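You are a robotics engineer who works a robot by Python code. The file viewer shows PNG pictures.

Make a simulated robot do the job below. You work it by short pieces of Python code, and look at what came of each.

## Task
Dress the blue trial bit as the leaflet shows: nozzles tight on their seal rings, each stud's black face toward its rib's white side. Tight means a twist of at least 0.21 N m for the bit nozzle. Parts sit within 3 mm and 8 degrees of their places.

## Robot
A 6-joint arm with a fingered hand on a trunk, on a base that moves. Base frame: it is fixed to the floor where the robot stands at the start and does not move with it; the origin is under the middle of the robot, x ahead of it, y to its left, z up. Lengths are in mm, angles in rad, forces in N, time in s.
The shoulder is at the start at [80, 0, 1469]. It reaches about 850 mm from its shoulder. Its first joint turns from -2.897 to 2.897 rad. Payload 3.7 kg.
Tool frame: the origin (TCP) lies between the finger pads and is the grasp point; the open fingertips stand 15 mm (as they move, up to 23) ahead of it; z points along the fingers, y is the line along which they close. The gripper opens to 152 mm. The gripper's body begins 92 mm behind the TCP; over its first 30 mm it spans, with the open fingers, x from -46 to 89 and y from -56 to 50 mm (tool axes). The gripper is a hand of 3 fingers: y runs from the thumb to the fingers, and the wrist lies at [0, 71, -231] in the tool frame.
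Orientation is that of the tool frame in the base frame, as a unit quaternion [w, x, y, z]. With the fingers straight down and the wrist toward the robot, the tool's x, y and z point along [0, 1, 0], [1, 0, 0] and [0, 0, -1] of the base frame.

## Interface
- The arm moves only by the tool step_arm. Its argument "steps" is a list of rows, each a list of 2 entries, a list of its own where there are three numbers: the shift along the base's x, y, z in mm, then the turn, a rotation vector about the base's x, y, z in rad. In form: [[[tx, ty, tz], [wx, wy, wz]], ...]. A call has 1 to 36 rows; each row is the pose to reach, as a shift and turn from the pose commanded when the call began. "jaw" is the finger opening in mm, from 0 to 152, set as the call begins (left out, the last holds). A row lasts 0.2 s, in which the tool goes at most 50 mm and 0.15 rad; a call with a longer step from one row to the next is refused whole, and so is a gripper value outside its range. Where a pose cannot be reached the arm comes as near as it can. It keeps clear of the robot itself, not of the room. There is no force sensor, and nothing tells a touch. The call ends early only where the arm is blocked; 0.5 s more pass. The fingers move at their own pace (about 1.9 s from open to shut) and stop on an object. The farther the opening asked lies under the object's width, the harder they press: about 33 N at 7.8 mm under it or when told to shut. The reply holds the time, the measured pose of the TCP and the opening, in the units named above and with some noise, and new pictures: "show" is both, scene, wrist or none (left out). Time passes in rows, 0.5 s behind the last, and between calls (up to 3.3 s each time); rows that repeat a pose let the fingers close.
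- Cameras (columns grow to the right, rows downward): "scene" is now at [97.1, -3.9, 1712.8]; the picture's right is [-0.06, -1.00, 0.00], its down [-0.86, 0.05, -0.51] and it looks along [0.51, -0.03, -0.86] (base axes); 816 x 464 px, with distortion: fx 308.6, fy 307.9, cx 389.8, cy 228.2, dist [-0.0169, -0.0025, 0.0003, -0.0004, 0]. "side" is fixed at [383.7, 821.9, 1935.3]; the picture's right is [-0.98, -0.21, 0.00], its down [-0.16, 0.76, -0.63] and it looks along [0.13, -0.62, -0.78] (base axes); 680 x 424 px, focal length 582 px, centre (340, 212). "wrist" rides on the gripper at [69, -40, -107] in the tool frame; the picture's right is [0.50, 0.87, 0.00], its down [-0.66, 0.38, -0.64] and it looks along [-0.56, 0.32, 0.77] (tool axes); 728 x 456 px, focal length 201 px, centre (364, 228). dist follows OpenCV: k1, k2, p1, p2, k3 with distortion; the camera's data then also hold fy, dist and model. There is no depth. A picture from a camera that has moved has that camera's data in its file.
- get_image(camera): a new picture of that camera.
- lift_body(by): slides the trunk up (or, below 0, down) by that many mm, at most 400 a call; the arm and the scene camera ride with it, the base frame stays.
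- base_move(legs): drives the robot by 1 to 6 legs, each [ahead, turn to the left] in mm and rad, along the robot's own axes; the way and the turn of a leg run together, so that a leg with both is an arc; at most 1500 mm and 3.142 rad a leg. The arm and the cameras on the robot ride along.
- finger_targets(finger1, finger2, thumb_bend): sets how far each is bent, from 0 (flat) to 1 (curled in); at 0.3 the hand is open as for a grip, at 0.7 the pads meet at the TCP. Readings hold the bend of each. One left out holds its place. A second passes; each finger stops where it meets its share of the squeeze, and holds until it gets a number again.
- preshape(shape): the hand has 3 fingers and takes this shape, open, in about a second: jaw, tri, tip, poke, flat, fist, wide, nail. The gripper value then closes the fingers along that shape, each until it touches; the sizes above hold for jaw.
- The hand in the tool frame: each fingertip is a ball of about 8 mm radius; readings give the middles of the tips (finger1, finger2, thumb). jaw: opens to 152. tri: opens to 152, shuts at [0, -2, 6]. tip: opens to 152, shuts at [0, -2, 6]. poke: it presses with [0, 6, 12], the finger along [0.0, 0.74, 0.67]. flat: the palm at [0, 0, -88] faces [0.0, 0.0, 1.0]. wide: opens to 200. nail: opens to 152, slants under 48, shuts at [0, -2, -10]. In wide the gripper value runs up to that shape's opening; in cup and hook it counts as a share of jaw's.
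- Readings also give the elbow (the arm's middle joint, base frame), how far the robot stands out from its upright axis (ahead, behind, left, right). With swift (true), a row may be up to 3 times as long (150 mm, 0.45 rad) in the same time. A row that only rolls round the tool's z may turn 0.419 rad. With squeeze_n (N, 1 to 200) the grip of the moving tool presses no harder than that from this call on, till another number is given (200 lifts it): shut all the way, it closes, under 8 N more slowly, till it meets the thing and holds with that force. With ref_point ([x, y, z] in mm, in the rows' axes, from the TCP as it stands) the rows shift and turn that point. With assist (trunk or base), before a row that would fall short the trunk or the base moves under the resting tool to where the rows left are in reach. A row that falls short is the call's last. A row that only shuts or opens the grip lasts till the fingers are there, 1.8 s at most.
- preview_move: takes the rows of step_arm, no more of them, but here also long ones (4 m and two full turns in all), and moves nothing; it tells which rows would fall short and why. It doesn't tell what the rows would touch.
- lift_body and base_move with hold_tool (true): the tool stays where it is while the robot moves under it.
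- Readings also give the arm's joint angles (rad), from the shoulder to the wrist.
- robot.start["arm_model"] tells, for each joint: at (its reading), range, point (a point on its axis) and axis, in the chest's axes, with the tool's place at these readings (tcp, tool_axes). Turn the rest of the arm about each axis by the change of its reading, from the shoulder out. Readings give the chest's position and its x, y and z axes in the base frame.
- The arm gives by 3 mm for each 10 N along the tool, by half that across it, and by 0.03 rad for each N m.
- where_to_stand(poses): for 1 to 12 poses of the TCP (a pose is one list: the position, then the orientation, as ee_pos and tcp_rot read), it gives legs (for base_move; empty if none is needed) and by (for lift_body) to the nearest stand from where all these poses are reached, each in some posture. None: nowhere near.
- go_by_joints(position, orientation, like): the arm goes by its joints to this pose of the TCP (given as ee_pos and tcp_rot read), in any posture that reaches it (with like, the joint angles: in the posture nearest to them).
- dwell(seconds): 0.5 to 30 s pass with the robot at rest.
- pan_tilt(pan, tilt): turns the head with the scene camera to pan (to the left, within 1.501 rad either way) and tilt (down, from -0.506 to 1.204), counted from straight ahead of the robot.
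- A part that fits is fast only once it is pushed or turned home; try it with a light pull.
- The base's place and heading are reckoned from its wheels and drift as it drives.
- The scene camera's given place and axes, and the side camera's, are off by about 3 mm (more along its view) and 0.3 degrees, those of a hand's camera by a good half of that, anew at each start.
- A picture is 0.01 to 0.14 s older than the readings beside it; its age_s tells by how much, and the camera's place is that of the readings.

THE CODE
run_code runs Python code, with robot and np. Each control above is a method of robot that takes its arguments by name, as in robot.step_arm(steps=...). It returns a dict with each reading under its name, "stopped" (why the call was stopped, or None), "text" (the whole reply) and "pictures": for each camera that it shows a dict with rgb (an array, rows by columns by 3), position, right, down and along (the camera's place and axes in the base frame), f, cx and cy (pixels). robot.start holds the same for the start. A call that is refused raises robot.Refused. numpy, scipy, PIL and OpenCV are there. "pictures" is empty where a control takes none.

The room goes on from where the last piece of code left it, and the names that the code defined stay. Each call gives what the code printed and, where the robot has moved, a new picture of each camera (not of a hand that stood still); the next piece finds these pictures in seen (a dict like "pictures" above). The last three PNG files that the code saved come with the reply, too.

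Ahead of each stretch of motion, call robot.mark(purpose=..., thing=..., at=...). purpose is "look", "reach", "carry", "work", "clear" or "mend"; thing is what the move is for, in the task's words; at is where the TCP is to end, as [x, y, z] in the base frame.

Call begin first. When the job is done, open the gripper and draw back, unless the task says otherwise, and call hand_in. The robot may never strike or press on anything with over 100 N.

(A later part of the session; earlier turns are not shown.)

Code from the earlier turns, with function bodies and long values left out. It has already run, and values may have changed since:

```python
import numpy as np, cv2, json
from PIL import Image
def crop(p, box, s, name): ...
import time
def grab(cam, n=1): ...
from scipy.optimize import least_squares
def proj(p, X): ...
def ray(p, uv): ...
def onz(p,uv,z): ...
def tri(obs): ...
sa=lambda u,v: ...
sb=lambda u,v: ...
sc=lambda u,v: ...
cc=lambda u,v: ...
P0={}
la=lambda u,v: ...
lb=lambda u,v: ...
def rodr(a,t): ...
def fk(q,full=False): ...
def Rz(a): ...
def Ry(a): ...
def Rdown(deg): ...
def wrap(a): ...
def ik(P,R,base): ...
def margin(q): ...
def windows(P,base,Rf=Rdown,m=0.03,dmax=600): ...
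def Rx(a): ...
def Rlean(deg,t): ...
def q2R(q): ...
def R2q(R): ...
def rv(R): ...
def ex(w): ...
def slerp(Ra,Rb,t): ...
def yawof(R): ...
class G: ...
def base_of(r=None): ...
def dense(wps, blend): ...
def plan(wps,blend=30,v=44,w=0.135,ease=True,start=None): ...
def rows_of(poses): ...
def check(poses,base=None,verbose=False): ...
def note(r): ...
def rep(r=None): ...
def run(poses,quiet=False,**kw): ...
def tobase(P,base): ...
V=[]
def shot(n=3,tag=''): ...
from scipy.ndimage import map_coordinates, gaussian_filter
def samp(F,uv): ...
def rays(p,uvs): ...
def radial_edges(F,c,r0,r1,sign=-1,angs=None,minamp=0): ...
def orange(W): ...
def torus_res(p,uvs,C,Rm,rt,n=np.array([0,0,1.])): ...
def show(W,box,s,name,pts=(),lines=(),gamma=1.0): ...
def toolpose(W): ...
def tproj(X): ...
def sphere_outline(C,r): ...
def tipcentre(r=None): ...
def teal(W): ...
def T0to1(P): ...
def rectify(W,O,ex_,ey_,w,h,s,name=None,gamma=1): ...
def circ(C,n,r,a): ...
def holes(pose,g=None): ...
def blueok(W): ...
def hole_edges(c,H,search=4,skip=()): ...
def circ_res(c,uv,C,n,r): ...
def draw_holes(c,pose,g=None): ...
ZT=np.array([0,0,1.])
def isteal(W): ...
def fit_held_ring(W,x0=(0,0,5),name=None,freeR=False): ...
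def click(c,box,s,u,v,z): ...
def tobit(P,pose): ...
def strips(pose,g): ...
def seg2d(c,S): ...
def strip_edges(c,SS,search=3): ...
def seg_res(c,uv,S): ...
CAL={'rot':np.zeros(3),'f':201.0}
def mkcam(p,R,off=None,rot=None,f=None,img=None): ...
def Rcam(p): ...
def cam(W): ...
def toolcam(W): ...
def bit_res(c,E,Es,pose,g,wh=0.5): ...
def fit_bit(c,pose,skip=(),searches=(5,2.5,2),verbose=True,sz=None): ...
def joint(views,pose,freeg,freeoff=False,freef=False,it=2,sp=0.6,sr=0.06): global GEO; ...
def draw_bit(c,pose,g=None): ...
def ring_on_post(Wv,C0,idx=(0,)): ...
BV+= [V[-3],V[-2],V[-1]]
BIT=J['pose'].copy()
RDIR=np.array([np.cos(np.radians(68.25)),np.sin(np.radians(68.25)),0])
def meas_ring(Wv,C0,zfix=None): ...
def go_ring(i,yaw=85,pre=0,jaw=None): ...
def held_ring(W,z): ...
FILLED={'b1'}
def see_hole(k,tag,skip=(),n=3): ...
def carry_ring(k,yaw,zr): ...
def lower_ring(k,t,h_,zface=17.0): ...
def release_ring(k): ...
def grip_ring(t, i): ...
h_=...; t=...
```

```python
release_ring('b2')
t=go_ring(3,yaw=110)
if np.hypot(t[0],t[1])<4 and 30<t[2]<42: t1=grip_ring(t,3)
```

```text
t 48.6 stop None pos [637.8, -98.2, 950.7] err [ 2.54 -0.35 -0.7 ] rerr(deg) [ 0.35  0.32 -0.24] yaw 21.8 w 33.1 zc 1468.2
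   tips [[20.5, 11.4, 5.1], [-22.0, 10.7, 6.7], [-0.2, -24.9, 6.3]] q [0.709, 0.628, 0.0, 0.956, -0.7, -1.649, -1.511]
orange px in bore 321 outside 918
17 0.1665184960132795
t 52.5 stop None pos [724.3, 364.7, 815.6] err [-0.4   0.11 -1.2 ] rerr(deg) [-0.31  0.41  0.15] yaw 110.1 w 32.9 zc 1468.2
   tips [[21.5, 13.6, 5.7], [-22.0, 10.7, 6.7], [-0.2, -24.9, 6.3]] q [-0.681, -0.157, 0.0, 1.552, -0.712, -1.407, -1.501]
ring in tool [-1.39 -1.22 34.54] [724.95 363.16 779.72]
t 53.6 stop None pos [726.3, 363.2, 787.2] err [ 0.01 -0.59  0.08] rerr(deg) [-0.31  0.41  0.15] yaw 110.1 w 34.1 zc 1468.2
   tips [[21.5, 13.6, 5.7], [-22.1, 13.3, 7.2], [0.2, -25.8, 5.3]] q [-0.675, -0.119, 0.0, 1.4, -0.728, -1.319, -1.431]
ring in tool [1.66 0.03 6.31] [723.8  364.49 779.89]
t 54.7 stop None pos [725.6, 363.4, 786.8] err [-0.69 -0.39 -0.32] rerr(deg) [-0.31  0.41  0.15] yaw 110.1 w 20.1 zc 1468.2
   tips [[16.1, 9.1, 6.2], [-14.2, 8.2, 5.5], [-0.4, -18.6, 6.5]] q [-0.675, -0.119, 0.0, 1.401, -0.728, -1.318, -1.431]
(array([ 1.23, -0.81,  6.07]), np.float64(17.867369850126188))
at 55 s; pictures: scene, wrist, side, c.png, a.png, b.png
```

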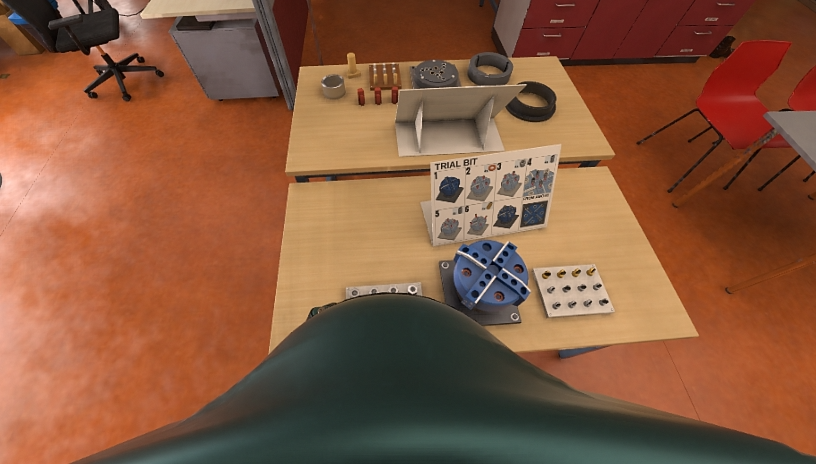

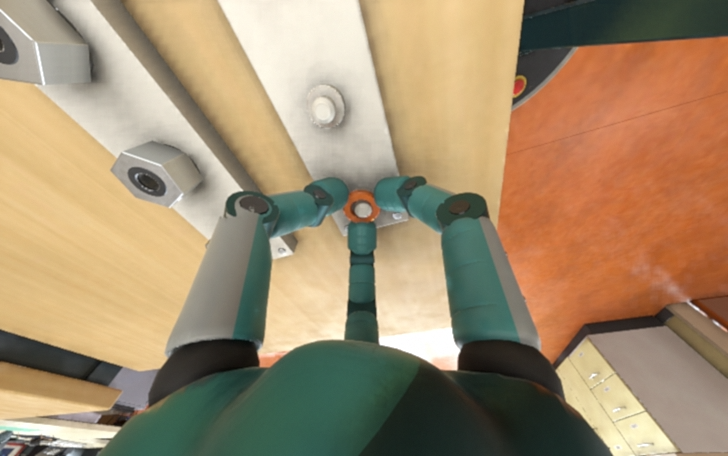

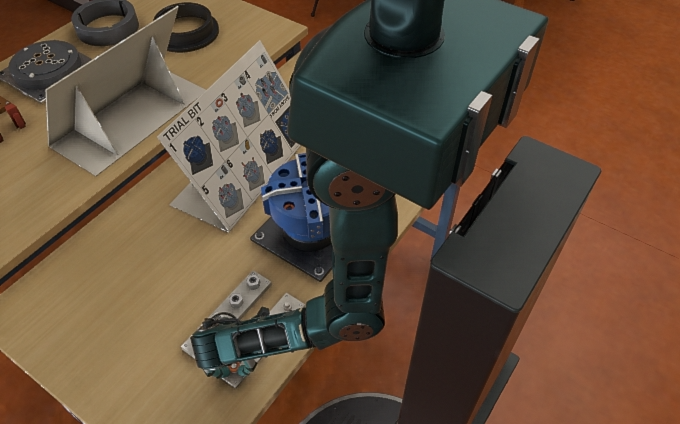

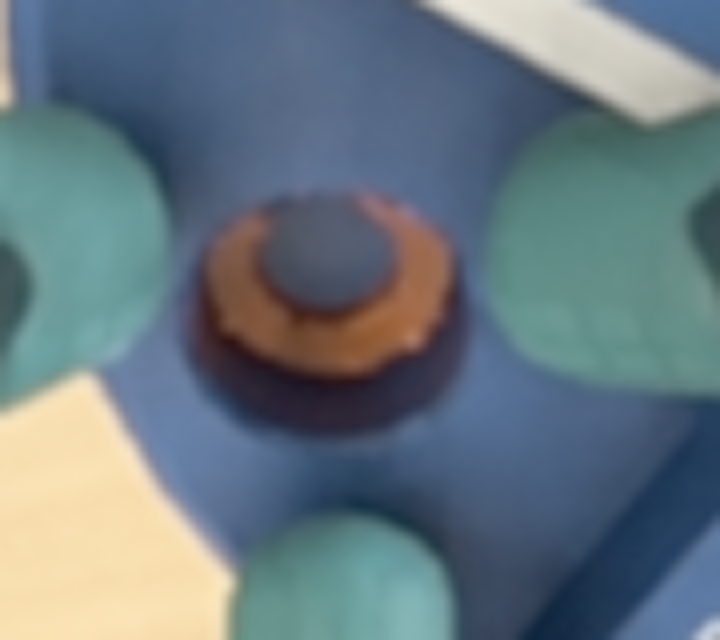

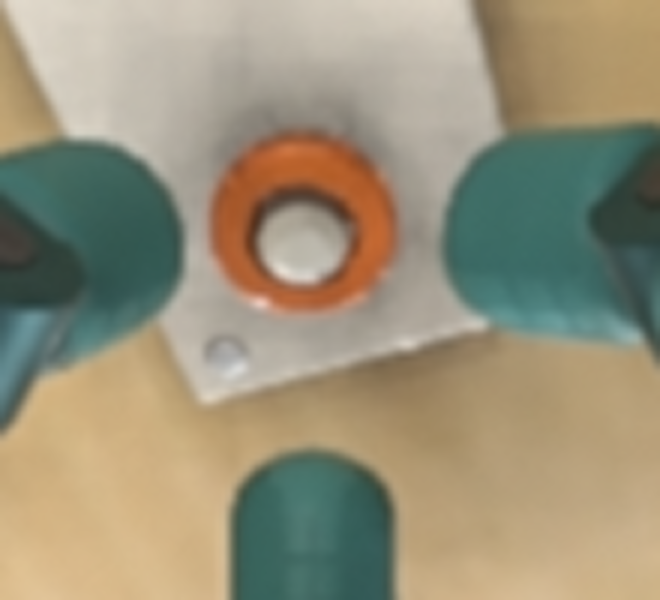

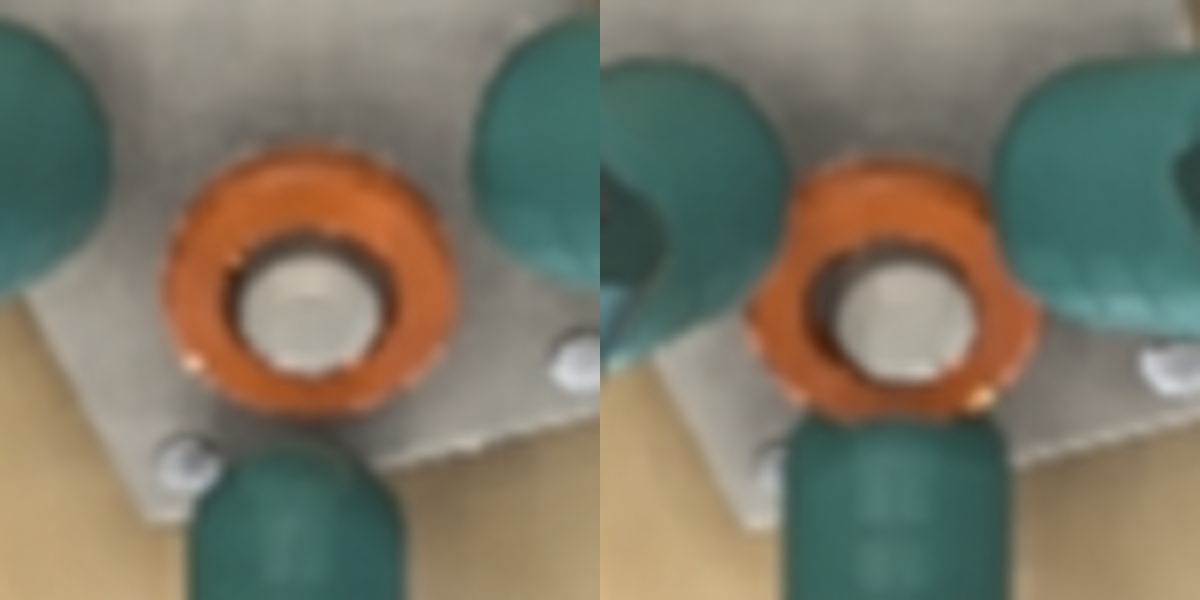

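```python
def carry_ring(k,yaw,zr,sh=(0,0,0)):
    B=holes(BIT)[k][0]; T=B+[0,0,17.0]; robot.mark(purpose='carry', thing='seal ring', at=T.round().tolist())
    P=G.P+G.R@np.array(sh); y0=yawof(G.R)
    ps=plan([(P+[0,0,14],G.R,8),(np.array([P[0],P[1]-12,990]),Rdown(y0)),(np.array([T[0],T[1],992]),Rdown(yaw)),(T+[0,0,14],Rdown(yaw),14)],blend=[0,55,25,0],start=(P,G.R))
    ps=[(P+[0,0,0.5],G.R)]+ps
    m=check(ps); print(len(ps),m); assert m>0.03
    run(ps); t,Wv,po=see_hole(k,'ring over '+k,(k,)); h_=held_ring(Wv,zr); BV.append(Wv)
    show(Wv,(270,130,460,290),5,'a.png',lines=draw_bit(cam(Wv),po),gamma=0.75); return t,h_
t,h_=carry_ring('b3',95,6.2,sh=(1.2,0.3,0))
if np.linalg.norm(t[:2]-h_[:2])<4: t,h_=lower_ring('b3',t,h_)
BV.append(V[-1])
```

```text
19 0.20008560949629883
t 59.0 stop None pos [731.0, -59.4, 964.7] err [ 1.03 -0.71 -0.24] rerr(deg) [-0.24  0.33 -0.19] yaw 94.8 w 21.6 zc 1468.2
   tips [[15.4, 9.2, 5.7], [-15.2, 7.5, 6.0], [0.2, -19.6, 5.4]] q [0.572, 0.408, 0.0, 1.391, -0.363, -1.194, -2.588]
bit [664.72 -31.51 933.6 ] ang 23.28 rms 0.36 n 159 497
ring over b3 b3 in tool [-0.81  0.94 30.74] | pose err [ 1.09 -0.28 -0.59] [-0.35  0.32 -0.17]
held ring [-0.48 -0.61 12.36  6.79] rms 0.31
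t 60.3 stop None pos [730.4, -59.5, 951.0] err [ 0.31 -2.29 -0.19] rerr(deg) [-0.36  0.33 -0.07] yaw 94.9 w 20.5 zc 1468.2
   tips [[15.4, 9.2, 5.7], [-15.3, 9.3, 6.1], [-0.7, -18.4, 6.1]] q [0.571, 0.401, 0.0, 1.351, -0.372, -1.148, -2.567]
bit [663.43 -32.14 934.09] ang 23.32 rms 0.34 n 162 523
ring at b3 b3 in tool [-1.01 -0.1  17.12] | pose err [-0.67 -1.39  0.02] [-0.4   0.32 -0.12]
held ring [-0.42 -0.54 12.42  6.58] rms 0.31
misalignment [-0.59  0.44]
at 60 s; pictures: scene, wrist, side, a.png
```

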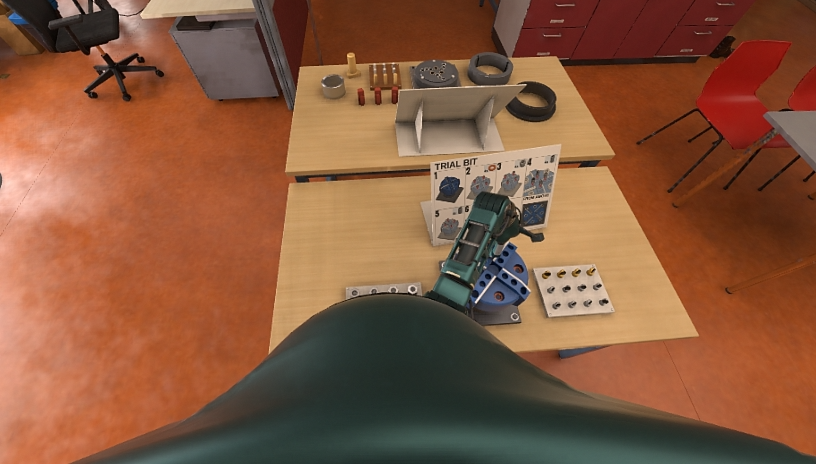

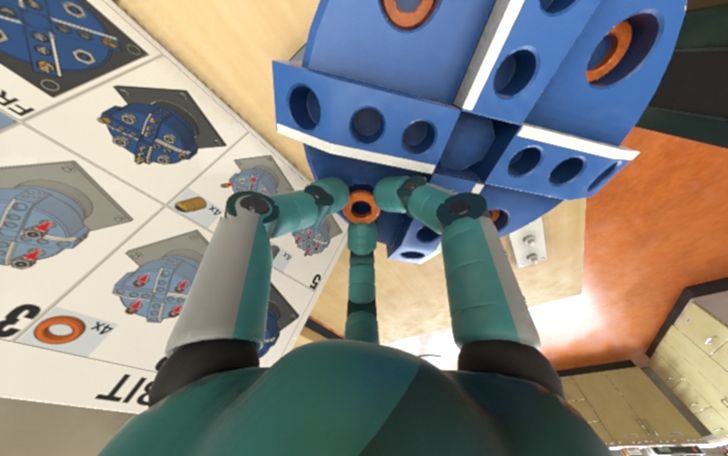

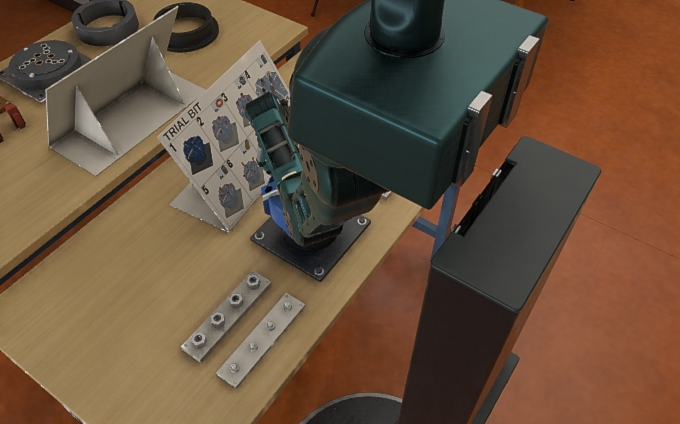

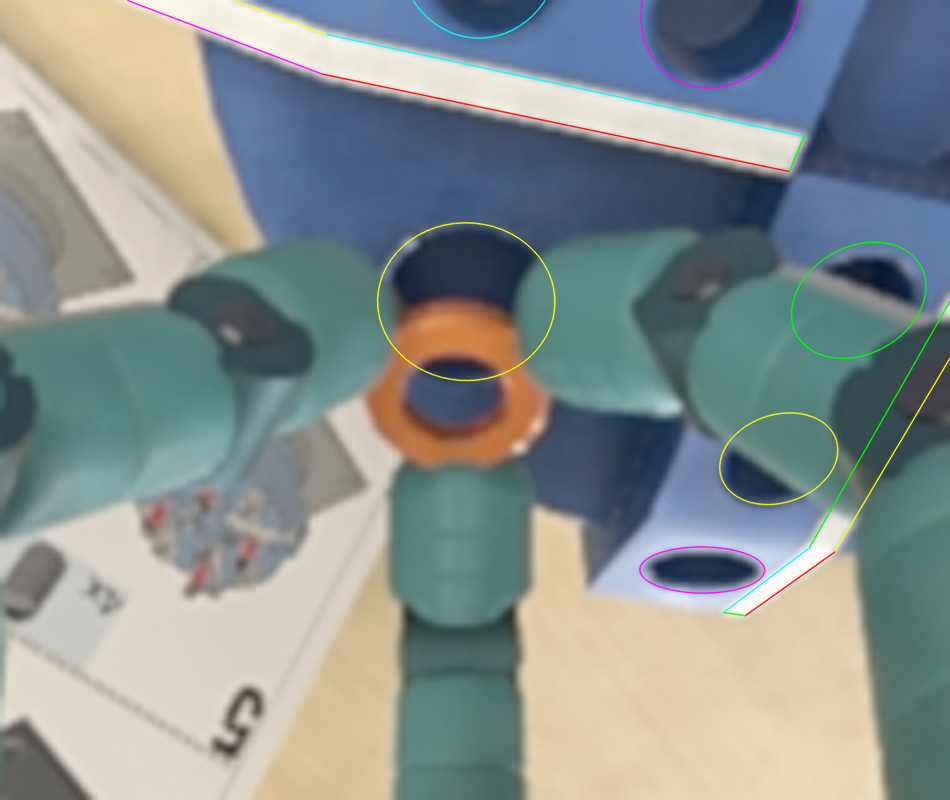

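```python
release_ring('b3')
t0=time.time()
J=joint([BV[i] for i in (0,1,3,5,6,7,8,9,10)],BIT,range(0,19),freeoff=True,freef=True,sp=0.7)
print(time.time()-t0)
print([ (i,Wv['tag']) for i,Wv in enumerate(V)])
```

```text
t 61.5 stop None pos [731.8, -59.0, 950.6] err [ 1.71 -1.79 -0.59] rerr(deg) [-0.36  0.33 -0.07] yaw 94.9 w 31.9 zc 1468.2
   tips [[20.8, 11.9, 5.5], [-21.5, 11.9, 6.0], [0.2, -24.9, 6.1]] q [0.571, 0.4, 0.0, 1.354, -0.372, -1.15, -2.567]
orange px in bore 338 outside 60
pose [662.87 -31.74 933.54] 23.384556457738398 off [-2.25  3.12  1.42] rot [-0.16 -0.04  0.08] f 199.79906237008205 rms 0.1710003929449756
{'rb': 72.68, 'Rb': 13.82, 'r1': 32.01, 'r2': 59.45, 'hrib': 14.09, 'Rp': 9.28, 'r3': 91.34, 'h3': 7.35, 'tilt': 23.72, 'Rg': 10.93, 'ra': 16.9, 'rk': 75.44, 're': 107.23, 'l0': 11.56, 'l1': 16.4, 'hs': 15.14, 'he': -0.02, 'wb': 0.46, 'hb': -0.92}
[[ 0.51 -0.03  0.19 -0.   -0.01 -0.02]
 [ 0.42  0.99 -0.26 -0.01 -0.01  0.01]
 [-0.24 -0.36 -0.64 -0.02  0.03  0.05]
 [ 0.1   0.44 -0.12 -0.02  0.04  0.04]
 [-0.67 -0.34 -0.16 -0.01  0.02  0.01]
 [-0.09  0.03  0.75 -0.03 -0.04 -0.01]
 [ 0.04 -0.2   0.83  0.01 -0.03 -0.11]
 [-0.63 -0.52 -0.09  0.02 -0.    0.04]
 [ 0.57 -0.   -0.51  0.    0.01  0.  ]]
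157.79145693778992
[(0, 'hover ring1'), (1, 'above ring1'), (2, 'around ring1'), (3, 'grip ring1'), (4, 'around ring1 b'), (5, 'grip ring1 b'), (6, 'over bore0'), (7, 'over bore0 low'), (8, 'ring0 at bore'), (9, 'ring0 eased'), (10, 'ring0 released'), (11, 'over ring 1'), (12, 'around ring 1'), (13, 'grip ring 1'), (14, 'ring over b0'), (15, 'ring at b0'), (16, 'released b0'), (17, 'over ring 2'), (18, 'around ring 2'), (19, 'grip ring 2'), (20, 'ring over b2'), (21, 'ring at b2'), (22, 'released b2'), (23, 'over ring 3'), (24, 'around ring 3'), (25, 'grip ring 3'), (26, 'ring over b3'), (27, 'ring at b3'), (28, 'released b3')]
at 62 s; pictures: scene, wrist, side, c.png
```

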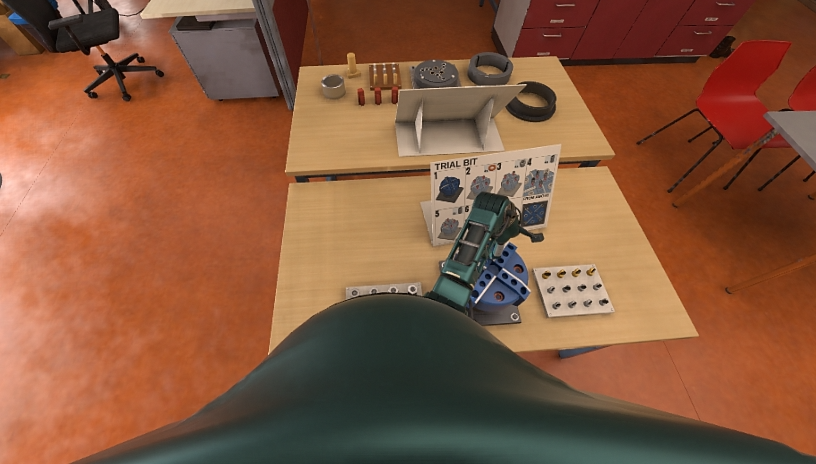

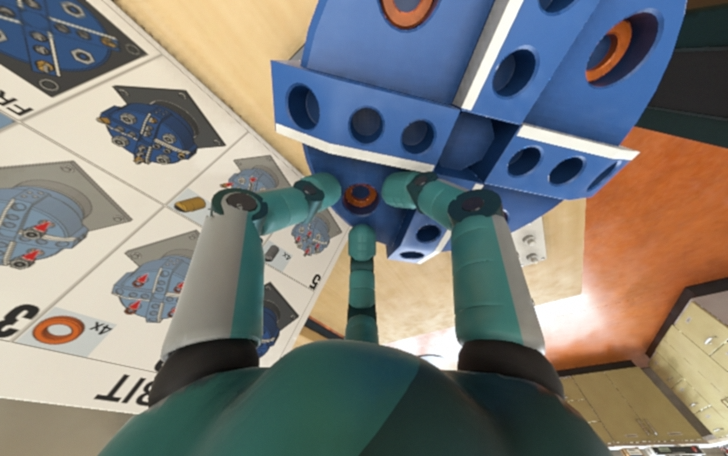

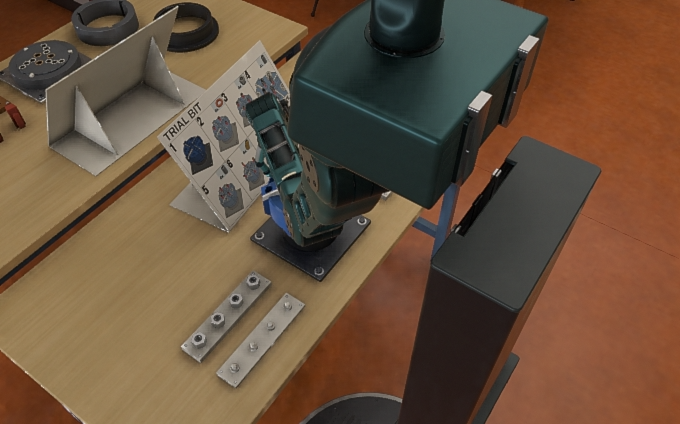

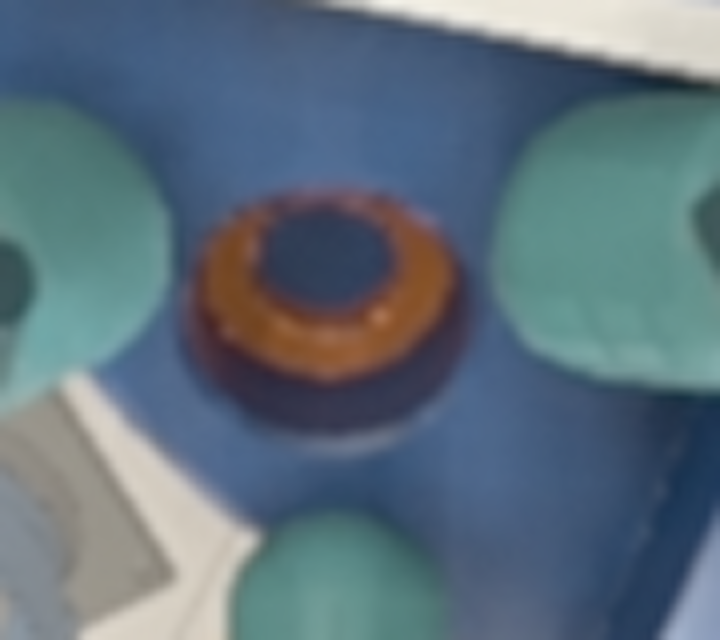

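```python
OFF=np.array([-2.4,3.1,1.5]); CAL['rot']=np.radians([-0.15,0.0,0.08])
NDIR=RDIR.copy()
NZ=[T0to1(P0['noz%d'%i])+[-1.3,0,3] for i in (1,2,3,4)]
print(NZ)
def topview(Wv,C,z,half=24,s=8,gamma=1):
    c=cam(Wv); return rectify(c,[C[0]-half,C[1]+half,z],[1,0,0],[0,-1,0],2*half,2*half,s,gamma=gamma)
rows=[]
for i,idx in enumerate([(17,18,11),(18,23,1),(24,23,12),(18,1,17)]):
    rows.append(np.hstack([topview(V[j],NZ[i],797) for j in idx]))
Image.fromarray(np.vstack(rows)).save('a.png')
show(V[18],(0,80,240,260),5,'b.png')
```

```text
[array([750.3 , 159.39, 796.76]), array([772.73, 214.86, 796.98]), array([795.86, 270.37, 795.46]), array([818.12, 326.5 , 795.74])]
at 62 s; pictures: a.png, b.png
```

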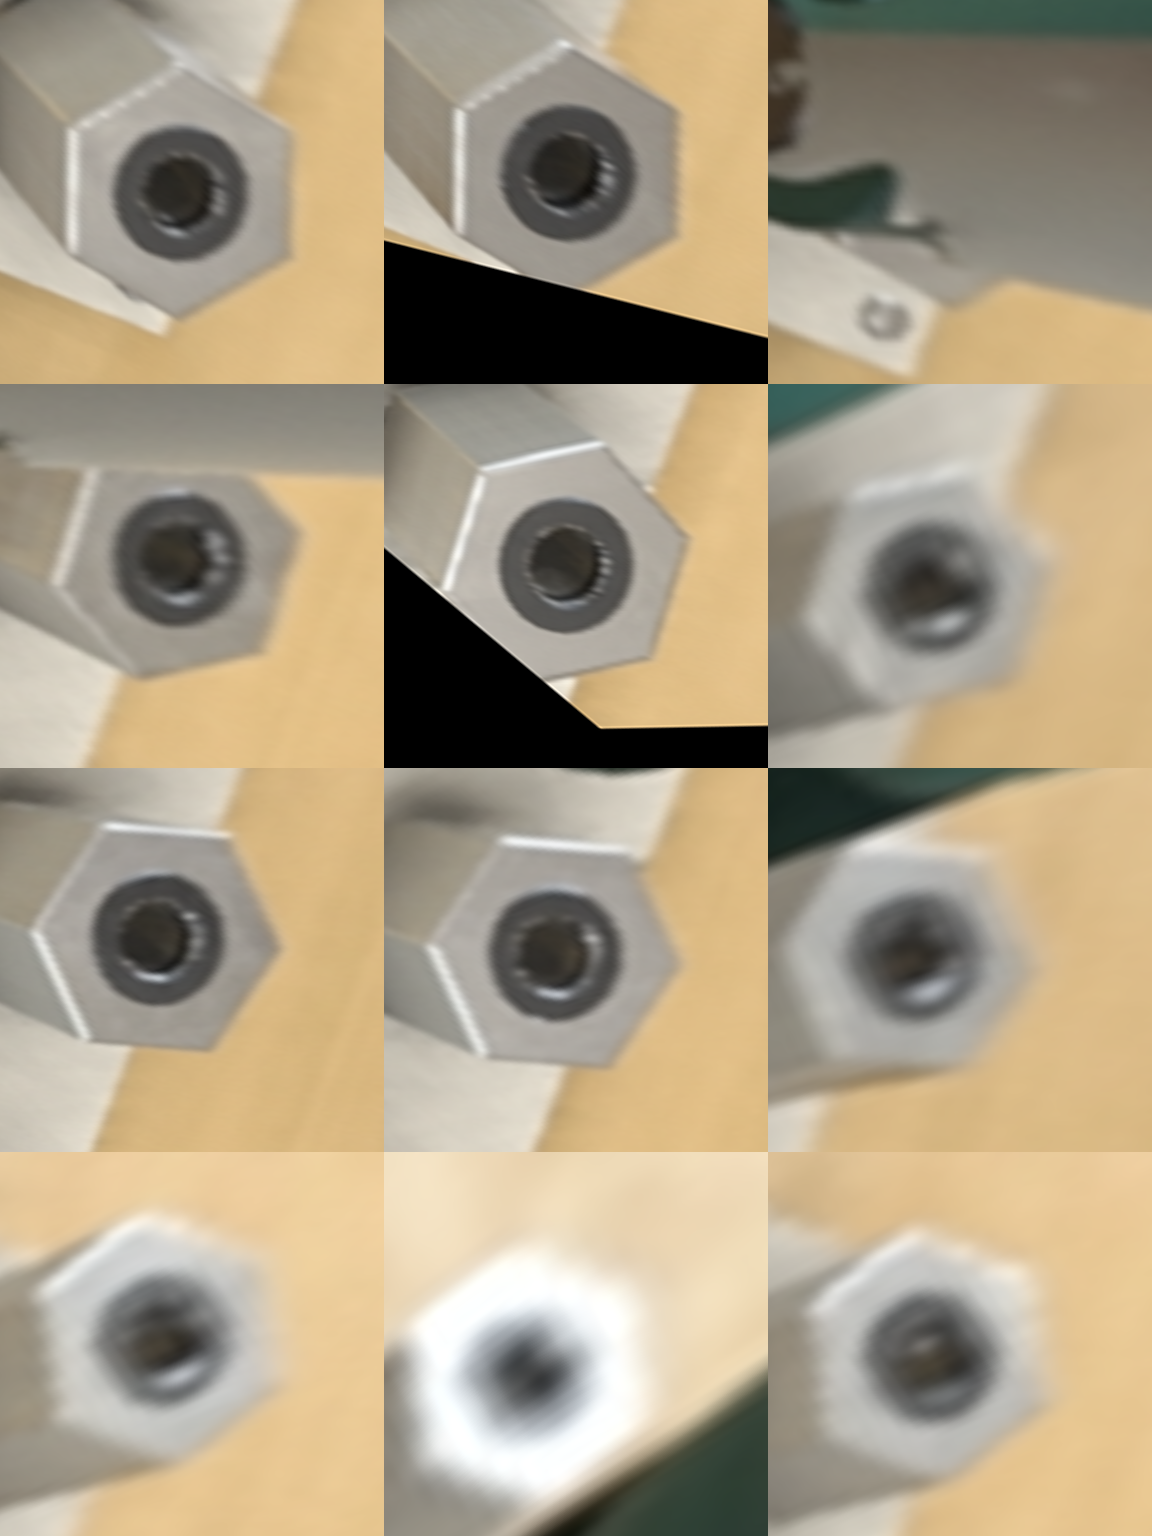

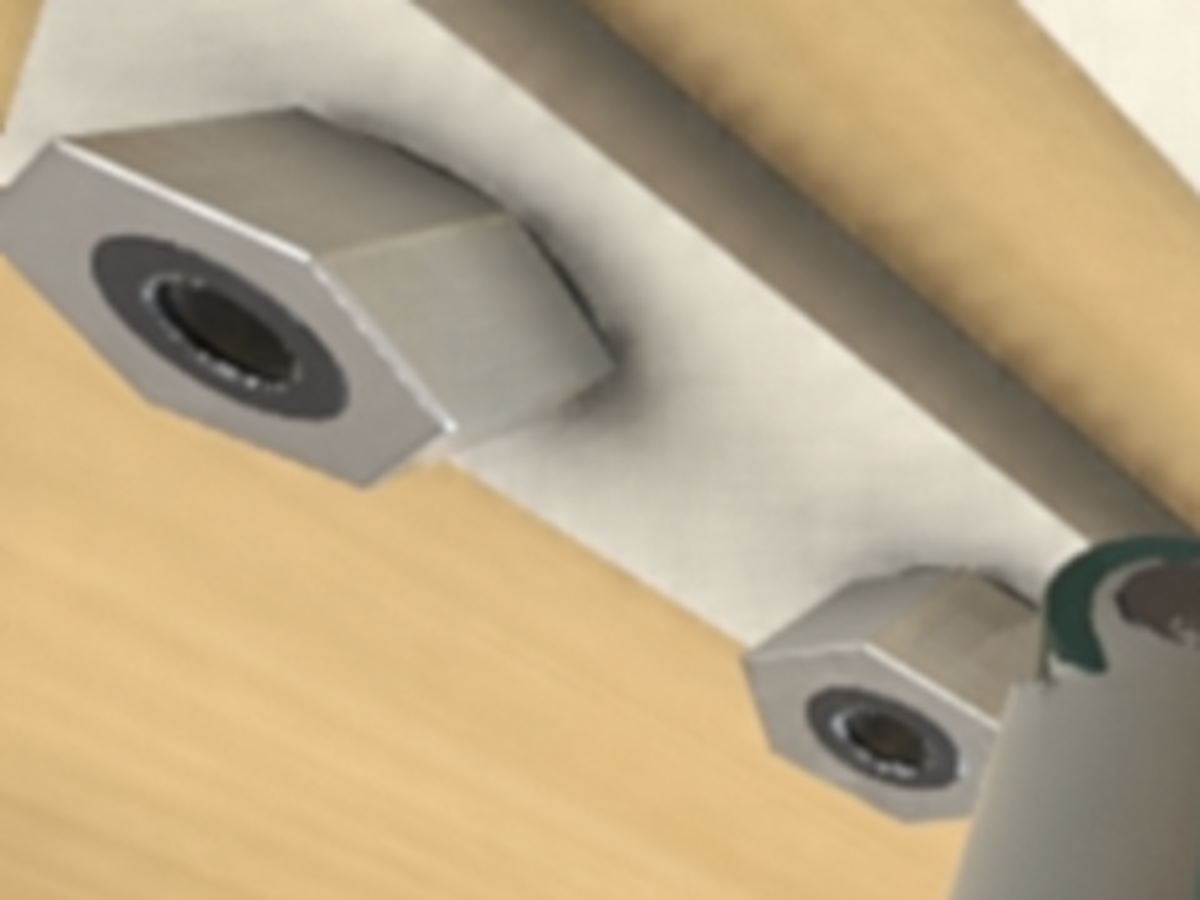

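```python
Z=np.array([0,0,1.])
def disc_edges(c,C,r,n=Z,search=3,minamp=20):
    F=c['f32'].mean(2); a=np.radians(np.arange(0,360,8)); T=isteal(c)
    u0=proj(c,circ(C,n,r,a)); ta=proj(c,circ(C,n,r,a+0.01))-u0; nn=np.stack([ta[:,1],-ta[:,0]],1); nn/=np.linalg.norm(nn,axis=1,keepdims=True)
    if np.mean(((u0-u0.mean(0))*nn).sum(1))<0: nn=-nn
    pts=[]; ss=np.arange(-search,search+0.01,0.1)
    for u,d in zip(u0,nn):
        if not(4<u[0]<724 and 4<u[1]<452): continue
        q=u+ss[:,None]*d; g=samp(F,q+0.7*d)-samp(F,q-0.7*d); i=np.argmax(g)
        if g[i]<minamp or i<2 or i>len(ss)-3: continue
        m=(g>0.6*g[i])&(abs(ss-ss[i])<1.3); e=u+d*np.sum(ss[m]*g[m])/np.sum(g[m])
        if samp(T,e+np.array([-1.5,1.5])[:,None]*d).max()>0.3: continue
        pts.append(e)
    return np.array(pts)
NZ=[np.array(x) for x in ([748.5,160.5,797],[771,216,797],[793,272,797],[815.5,328,797])]
for i,idx in enumerate([(17,18,19),(17,18,23,1),(24,23,12,2),(18,17,12)]):
    C=NZ[i].copy(); r_=8.3
    for se in (5,2.5):
        cs=[cam(V[j]) for j in idx]; Es=[disc_edges(c,C,r_,search=se) for c in cs]
        s=least_squares(lambda x:np.concatenate([circ_res(c,e,x[:3],Z,x[3]) for c,e in zip(cs,Es) if len(e)>15]),np.r_[C,r_],loss='soft_l1',f_scale=0.4); C=s.x[:3]; r_=s.x[3]
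    print(i,s.x,[len(e) for e in Es],np.std(s.fun)); NZ[i]=C
c=cam(V[18]); 
for tp,bt in (((310,260),(517,213)),((452,428),(613,368)),((57,141),(298,107))):
    a=onz(c,(tp[0]/5,80+tp[1]/5),797); d=ray(c,(bt[0]/5,80+bt[1]/5)); t=((a-c['position'])[:2]@d[:2])/(d[:2]@d[:2]); print(a,c['position']+t*d)
```

```text
0 [753.72 157.55 793.14   8.79] [24, 45, 45] 0.6465553438971317
1 [773.35 214.41 794.57   8.59] [32, 33, 45, 43] 0.7082946285076797
2 [794.71 271.95 794.54   8.38] [45, 27, 45, 0] 0.6669037517098206
3 [812.24 325.25 798.27   7.78] [45, 45, 12] 0.6641644847819658
[735.83 169.74 797.  ] [735.89 169.81 778.61]
[749.   178.03 797.  ] [749.06 178.1  779.87]
[735.36 154.3  797.  ] [735.25 154.19 779.62]
at 62 s; pictures: none, as the robot has not moved
```

```python
NZ=[np.array([749.6,160.0,796])+60*i*NDIR for i in range(4)]
NA=[0.0,43.8,27.2,7.7]
def go_noz(i,yaw,jaw=44):
    C=NZ[i]; T=C+[0,0,1.5]; robot.mark(purpose='reach', thing='bit nozzle', at=T.round().tolist())
    P=G.P.copy()
    ps=plan([(np.array([P[0],P[1],996]),G.R,25),(np.array([T[0],T[1]-10,992]),Rdown(yaw)),(T+[0,0,32],Rdown(yaw))],blend=[22,55,0])
    m=check(ps); print(len(ps),m); assert m>0.03
    run(ps,jaw=jaw); return shot(3,'over nozzle %d'%i)
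def hex_edges(c,C,ang,AF,search=2.5):
    F=c['f32']; T=isteal(c); out=[]; ss=np.arange(-search,search+.01,0.1)
    for k in range(6):
        a=np.radians(ang+60*k); e=np.array([np.cos(a),np.sin(a),0]); l=np.array([-e[1],e[0],0]); hl=AF/2/np.sqrt(3)
        S=(C+e*AF/2-l*hl,C+e*AF/2+l*hl,C); u0,t,n,L=seg2d(c,S); pts=[]
        for tt in np.arange(2,L-1.9,1.0):
            u=u0+t*tt; q=u+ss[:,None]*n
            g=np.sqrt(sum((samp(F[...,j],q-0.7*n)-samp(F[...,j],q+0.7*n))**2 for j in range(3))); gs=samp(F[...,2],q-0.7*n)-samp(F[...,2],q+0.7*n); g=g*(gs>0); i=np.argmax(g)
            if g[i]<14 or i<2 or i>len(ss)-3: continue
            m=(g>0.6*g[i])&(abs(ss-ss[i])<1.3); p_=u+n*np.sum(ss[m]*g[m])/np.sum(g[m])
            if samp(T,p_+np.array([-2,0,2,3])[:,None]*n).max()>0.2: continue
            pts.append(p_)
        out.append(np.array(pts))
    return out
def hex_lines(c,C,ang,AF,h=0):
    a=np.radians(ang+30+60*np.arange(7)); return proj(c,C+AF/np.sqrt(3)*np.stack([np.cos(a),np.sin(a),0*a],1)-[0,0,h])
RDISC=8.3; AF=27.5
def hex_angle(c,C):
    # angle of the flats from the gradient pattern of the top face, seen from above
    best=[]; F=c['f32']; T=gaussian_filter(isteal(c),1.2)
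    for ang in np.arange(0,60,1.0):
        sc_=0; n_=0
        for k in range(6):
            a=np.radians(ang+60*k); e=np.array([np.cos(a),np.sin(a),0]); l=np.array([-e[1],e[0],0]); ts=np.linspace(-6.5,6.5,12)[:,None]
            ui=proj(c,C+e*(AF/2-0.8)+ts*l); uo=proj(c,C+e*(AF/2+0.8)+ts*l); w=(samp(T,uo)<0.08)&(samp(T,ui)<0.08)
            g=np.sqrt(sum((samp(F[...,j],ui)-samp(F[...,j],uo))**2 for j in range(3))); sc_+=np.sum(np.sqrt(g[w])); n_+=w.sum()
        best.append(sc_/max(n_,1))
    best=np.array(best); return float(np.argmax(gaussian_filter(best,1.5,mode='wrap')))
def meas_noz(Wv,C0,sz=1.0,name='a.png',ang0=None):
    c=cam(Wv); C=np.array(C0,float); r_=RDISC
    for se in (5,2.5,2):
        e=disc_edges(c,C,r_,search=se)
        s=least_squares(lambda x:np.r_[circ_res(c,e,x[:3],Z,x[3]),(x[2]-C0[2])*sz*3,(x[3]-RDISC)*6],np.r_[C,r_],loss='soft_l1',f_scale=0.3); C=s.x[:3]; r_=s.x[3]
    ang=hex_angle(c,C) if ang0 is None else ang0; af=AF
    for se in (2.5,1.5):
        He=hex_edges(c,C,ang,af,se)
        def res(x):
            out=[[0.05*(x[0]-ang),(x[1]-AF)*0.5]]
            for k,pts in enumerate(He):
                if len(pts)<3: continue
                a=np.radians(x[0]+60*k); e_=np.array([np.cos(a),np.sin(a),0]); l=np.array([-e_[1],e_[0],0])
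                out.append(seg_res(c,pts,(C+e_*x[1]/2-l*8,C+e_*x[1]/2+l*8,C)))
            return np.concatenate(out)
        s2=least_squares(res,[ang,af],loss='soft_l1',f_scale=0.3); ang,af=s2.x
    p,R=toolpose(Wv); t=R.T@(C-p)
    print(Wv['tag'],'top',C,'r %.2f'%r_,'n',len(e),'hex ang %.1f AF %.2f'%(ang%60,af),[len(h) for h in He],'in tool',t,'rel ang %.1f'%((ang-yawof(R)+30)%60-30))
    if name:
        u=proj(c,C)[0].astype(int); show(Wv,(u[0]-45,u[1]-45,u[0]+45,u[1]+40),8,name,pts=[e]+[h for h in He if len(h)],lines=[hex_lines(c,C,ang,af),hex_lines(c,C,ang,af,18)])
    return C,ang%60,t
W=go_noz(0,120)
C,ang,t=meas_noz(W,NZ[0],sz=0.3)
```

```text
11 0.26691809845514314
t 64.3 stop None pos [749.4, 159.3, 827.6] err [-0.2 -0.7 -1.9] rerr(deg) [-0.08 -0.14  0.02] yaw 120.0 w 43.4 zc 1468.2
   tips [[26.3, 14.9, 5.4], [-26.7, 15.0, 5.4], [0.7, -29.8, 5.8]] q [0.159, -0.044, 0.0, 1.487, -0.428, -0.852, -2.454]
over nozzle 0 top [750.23 159.55 796.11] r 8.36 n 45 hex ang 59.4 AF 28.55 [17, 16, 17, 19, 17, 16] in tool [-0.99 -1.13 31.33] rel ang -0.5
at 64 s; pictures: scene, wrist, side, a.png
```

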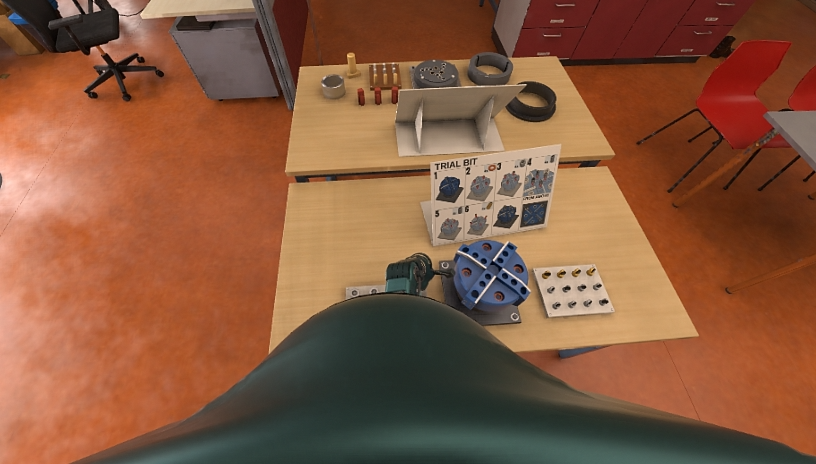

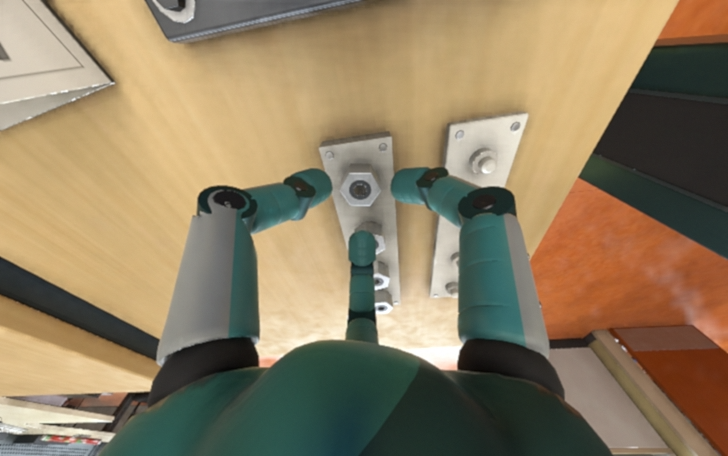

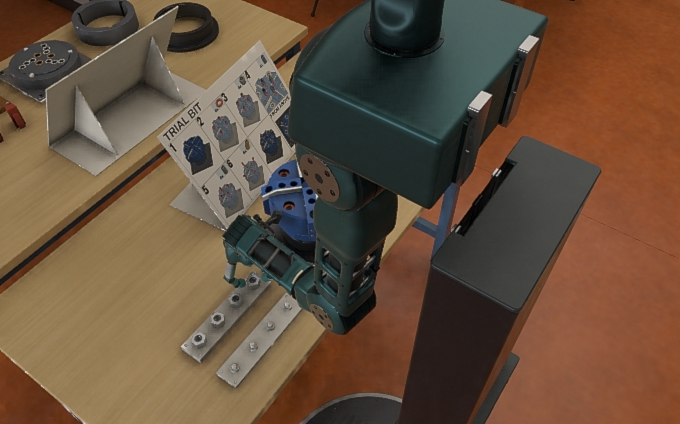

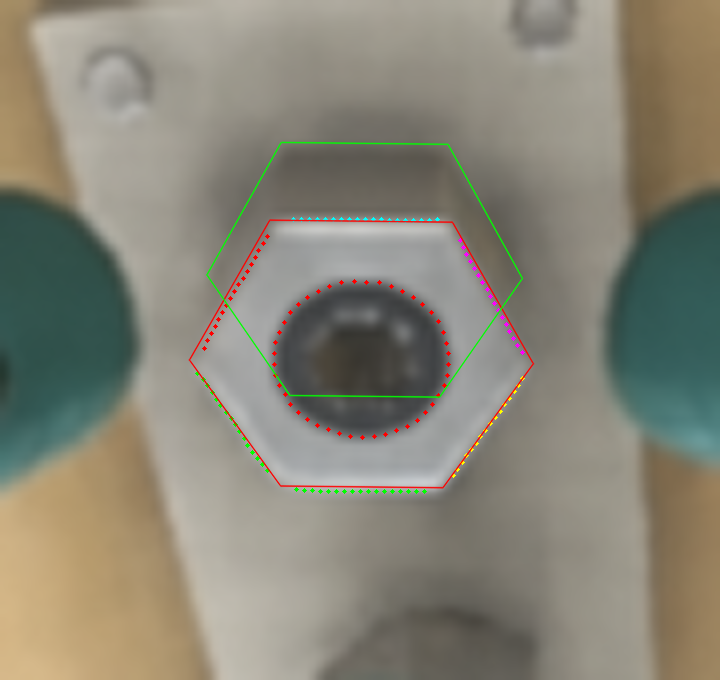

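```python
AF=28.3; RDISC=8.36
def grip_noz(i,C,t,ztop=1.5):
    p,R=toolpose(V[-1]); lag=p-G.P; lag[2]=-0.9; T=C-R@np.array([0,0,ztop])-lag
    run(plan([(T,G.R)],v=13),jaw=40)
    Wv=shot(3,'around nozzle %d'%i); C2,ang,t2=meas_noz(Wv,C,sz=0.3,name=None)
    run([(G.P,G.R)],jaw=0,squeeze_n=16)
    Wv=shot(3,'grip nozzle %d'%i); print(tipcentre()); return meas_noz(Wv,C2,sz=0.3,name='b.png')
C,ang,t=grip_noz(0,C,t)
print(tri([(cam(Wv),proj(cam(Wv),meas_noz(Wv,C,sz=0.3,name=None)[0])[0]) for Wv in (V[-3],V[-2],V[18],V[17])]))
```

```text
t 65.4 stop None pos [751.2, 157.4, 798.9] err [ 0.14 -1.98  0.39] rerr(deg) [-0.19 -0.17  0.02] yaw 120.0 w 41.5 zc 1468.2
   tips [[24.6, 13.9, 5.6], [-23.9, 14.1, 5.3], [0.4, -28.5, 6.3]] q [0.159, -0.009, 0.0, 1.33, -0.48, -0.744, -2.379]
around nozzle 0 top [749.03 158.06 796.03] r 8.34 n 45 hex ang 59.3 AF 28.22 [4, 18, 19, 24, 17, 18] in tool [0.97 0.45 1.36] rel ang -0.8
t 66.7 stop None pos [750.0, 158.4, 797.8] err [-1.06 -0.98 -0.71] rerr(deg) [-0.22 -0.06  0.02] yaw 120.0 w 26.5 zc 1468.2
   tips [[17.1, 10.7, 5.8], [-18.7, 10.1, 5.4], [0.3, -19.0, 5.3]] q [0.159, -0.009, 0.0, 1.332, -0.48, -0.744, -2.379]
(array([-0.64,  1.14,  5.5 ]), np.float64(20.158061600168033))
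grip nozzle 0 top [749.35 158.15 796.  ] r 8.35 n 45 hex ang 59.7 AF 28.37 [18, 0, 18, 0, 24, 0] in tool [0.47 0.09 1.1 ] rel ang -0.3
over nozzle 0 top [750.26 159.58 796.04] r 8.38 n 45 hex ang 59.4 AF 28.57 [17, 16, 17, 19, 17, 16] in tool [-1.03 -1.11 31.4 ] rel ang -0.5
around nozzle 0 top [749.07 158.12 795.93] r 8.34 n 45 hex ang 59.3 AF 28.25 [4, 18, 19, 24, 17, 18] in tool [0.91 0.48 1.47] rel ang -0.7
around ring 2 top [750.19 160.92 796.22] r 8.52 n 45 hex ang 59.7 AF 29.23 [12, 41, 54, 0, 38, 38] in tool [ -35.87 -151.65   -8.19] rel ang 24.7
over ring 2 top [749.6  158.49 796.14] r 8.45 n 45 hex ang 59.2 AF 28.40 [35, 7, 32, 41, 0, 36] in tool [ -33.69 -152.78   20.47] rel ang 24.4
(array([750.09, 159.23, 795.62]), array([0.55, 1.07, 1.3 , 1.  ]))
at 67 s; pictures: scene, wrist, side, b.png
```

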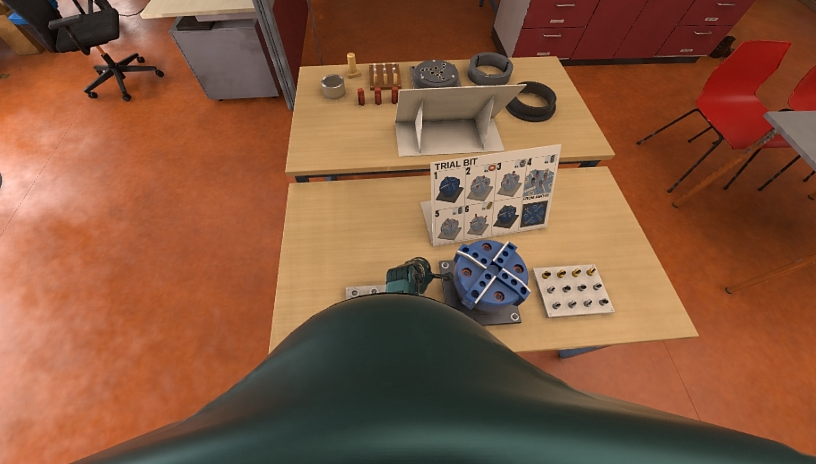

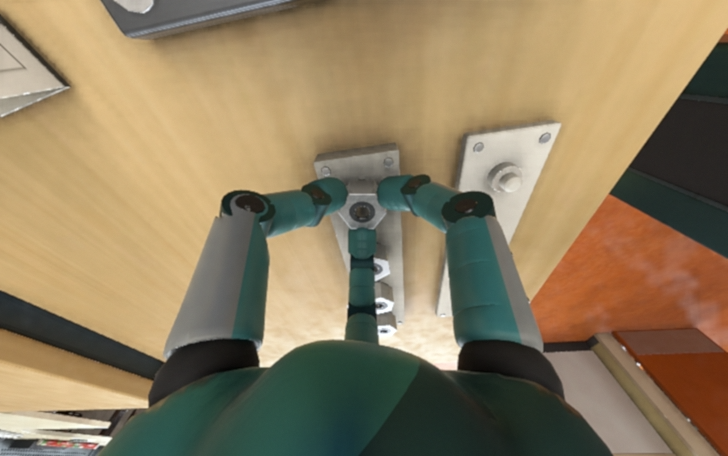

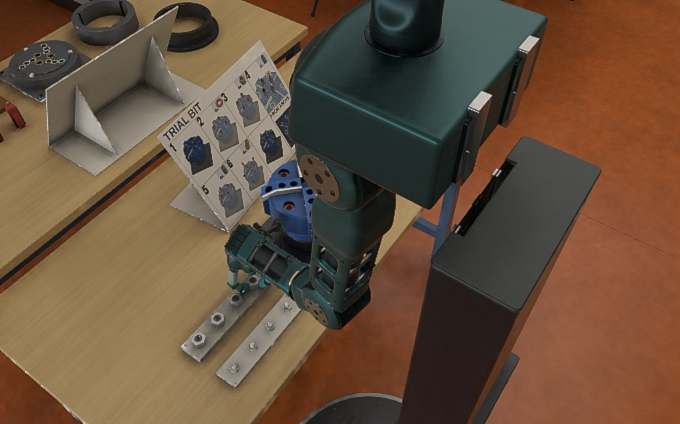

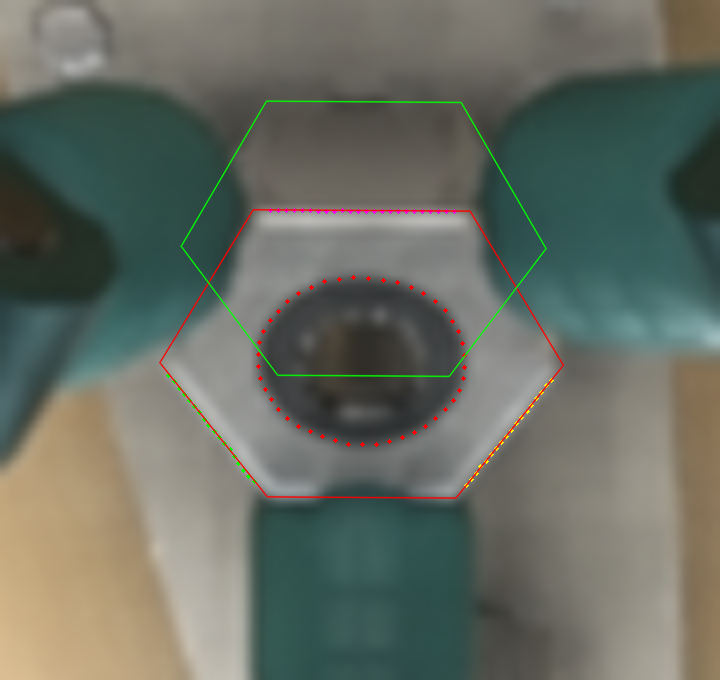

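```python
bb=base_of(); bb=(403.3,393.8,-0.3855,1468.2)
for k in ('b0','b1','b2','b3'):
    B=holes(BIT)[k][0]; print(k,B,[windows(B+[0,0,dz],bb,m=0.02,dmax=603) for dz in (21,30,42)],'up 10:',windows(B+[0,0,22],bb[:3]+(1478,),m=0.02,dmax=603))
def held_noz(Wv,z,name=None,free=False):
    p,R=toolpose(Wv); C,ang,t=meas_noz(Wv,p+R@np.array([0,0,z]),sz=0.3 if free else 3,name=name); return t,ang
def carry_noz(k,yaw,zt):
    B=holes(BIT)[k][0]; T=B+[0,0,41.0]; robot.mark(purpose='carry', thing='bit nozzle', at=(B+[0,0,24]).round().tolist())
    P=G.P.copy(); y0=yawof(G.R)
    ps=plan([(P+[0,0,17],G.R,9),(np.array([P[0],P[1]-5,1002]),Rdown(y0)),(np.array([T[0],T[1],1004]),Rdown(yaw)),(T,Rdown(yaw),14)],blend=[0,45,22,0])
    m=check(ps); print(len(ps),m); assert m>0.025
    run(ps); t,Wv,po=see_hole(k,'nozzle over '+k,(k,)); h_,ang=held_noz(Wv,zt,'b.png'); BV.append(Wv)
    show(Wv,(270,130,460,290),5,'a.png',lines=draw_bit(cam(Wv),po),gamma=0.75); return t,h_
t,h_=carry_noz('b0',108,1.1)
show(V[-1],(320,165,410,245),11,'c.png',gamma=0.7);
```

```text
b0 [689.53  34.76 933.94] [[(22, 114), (132, 224)], [(24, 114), (132, 220)], [(28, 114), (132, 218)]] up 10: [(20, 114), (132, 226)]
b1 [596.08  -5.68 933.94] [[(8, 100), (116, 208)], [(10, 100), (116, 206)], [(14, 98), (116, 202)]] up 10: [(6, 100), (116, 210)]
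b2 [636.52 -99.13 933.94] [[(-14, 100), (118, 232)], [(-20, 100), (118, 238)], [(-26, 100), (118, 244)]] up 10: [(-10, 100), (116, 228)]
b3 [729.97 -58.69 933.94] [[(0, 112), (128, 242)], [(-4, 112), (130, 246)], [(-12, 112), (130, 254)]] up 10: [(6, 112), (128, 236)]
12 0.14236201203645305
t 69.5 stop None pos [691.1, 34.1, 975.5] err [ 1.57 -0.66  0.56] rerr(deg) [-0.38  0.17  0.19] yaw 108.2 w 26.2 zc 1468.2
   tips [[17.1, 10.7, 5.8], [-17.4, 10.2, 4.2], [0.3, -19.0, 5.3]] q [0.555, 0.103, 0.0, 1.881, -0.209, -1.312, -2.847]
bit [663.5  -31.84 933.66] ang 23.39 rms 0.34 n 181 526
nozzle over b0 b0 in tool [-0.28  0.88 41.7 ] | pose err [ 0.46 -0.4   0.43] [-0.26 -0.04  0.1 ]
nozzle over b0 top [689.67  34.43 974.27] r 8.36 n 45 hex ang 48.1 AF 28.92 [0, 1, 0, 24, 0, 17] in tool [0.29 0.17 1.1 ] rel ang 0.0
at 70 s; pictures: scene, wrist, side, b.png, a.png, c.png
```

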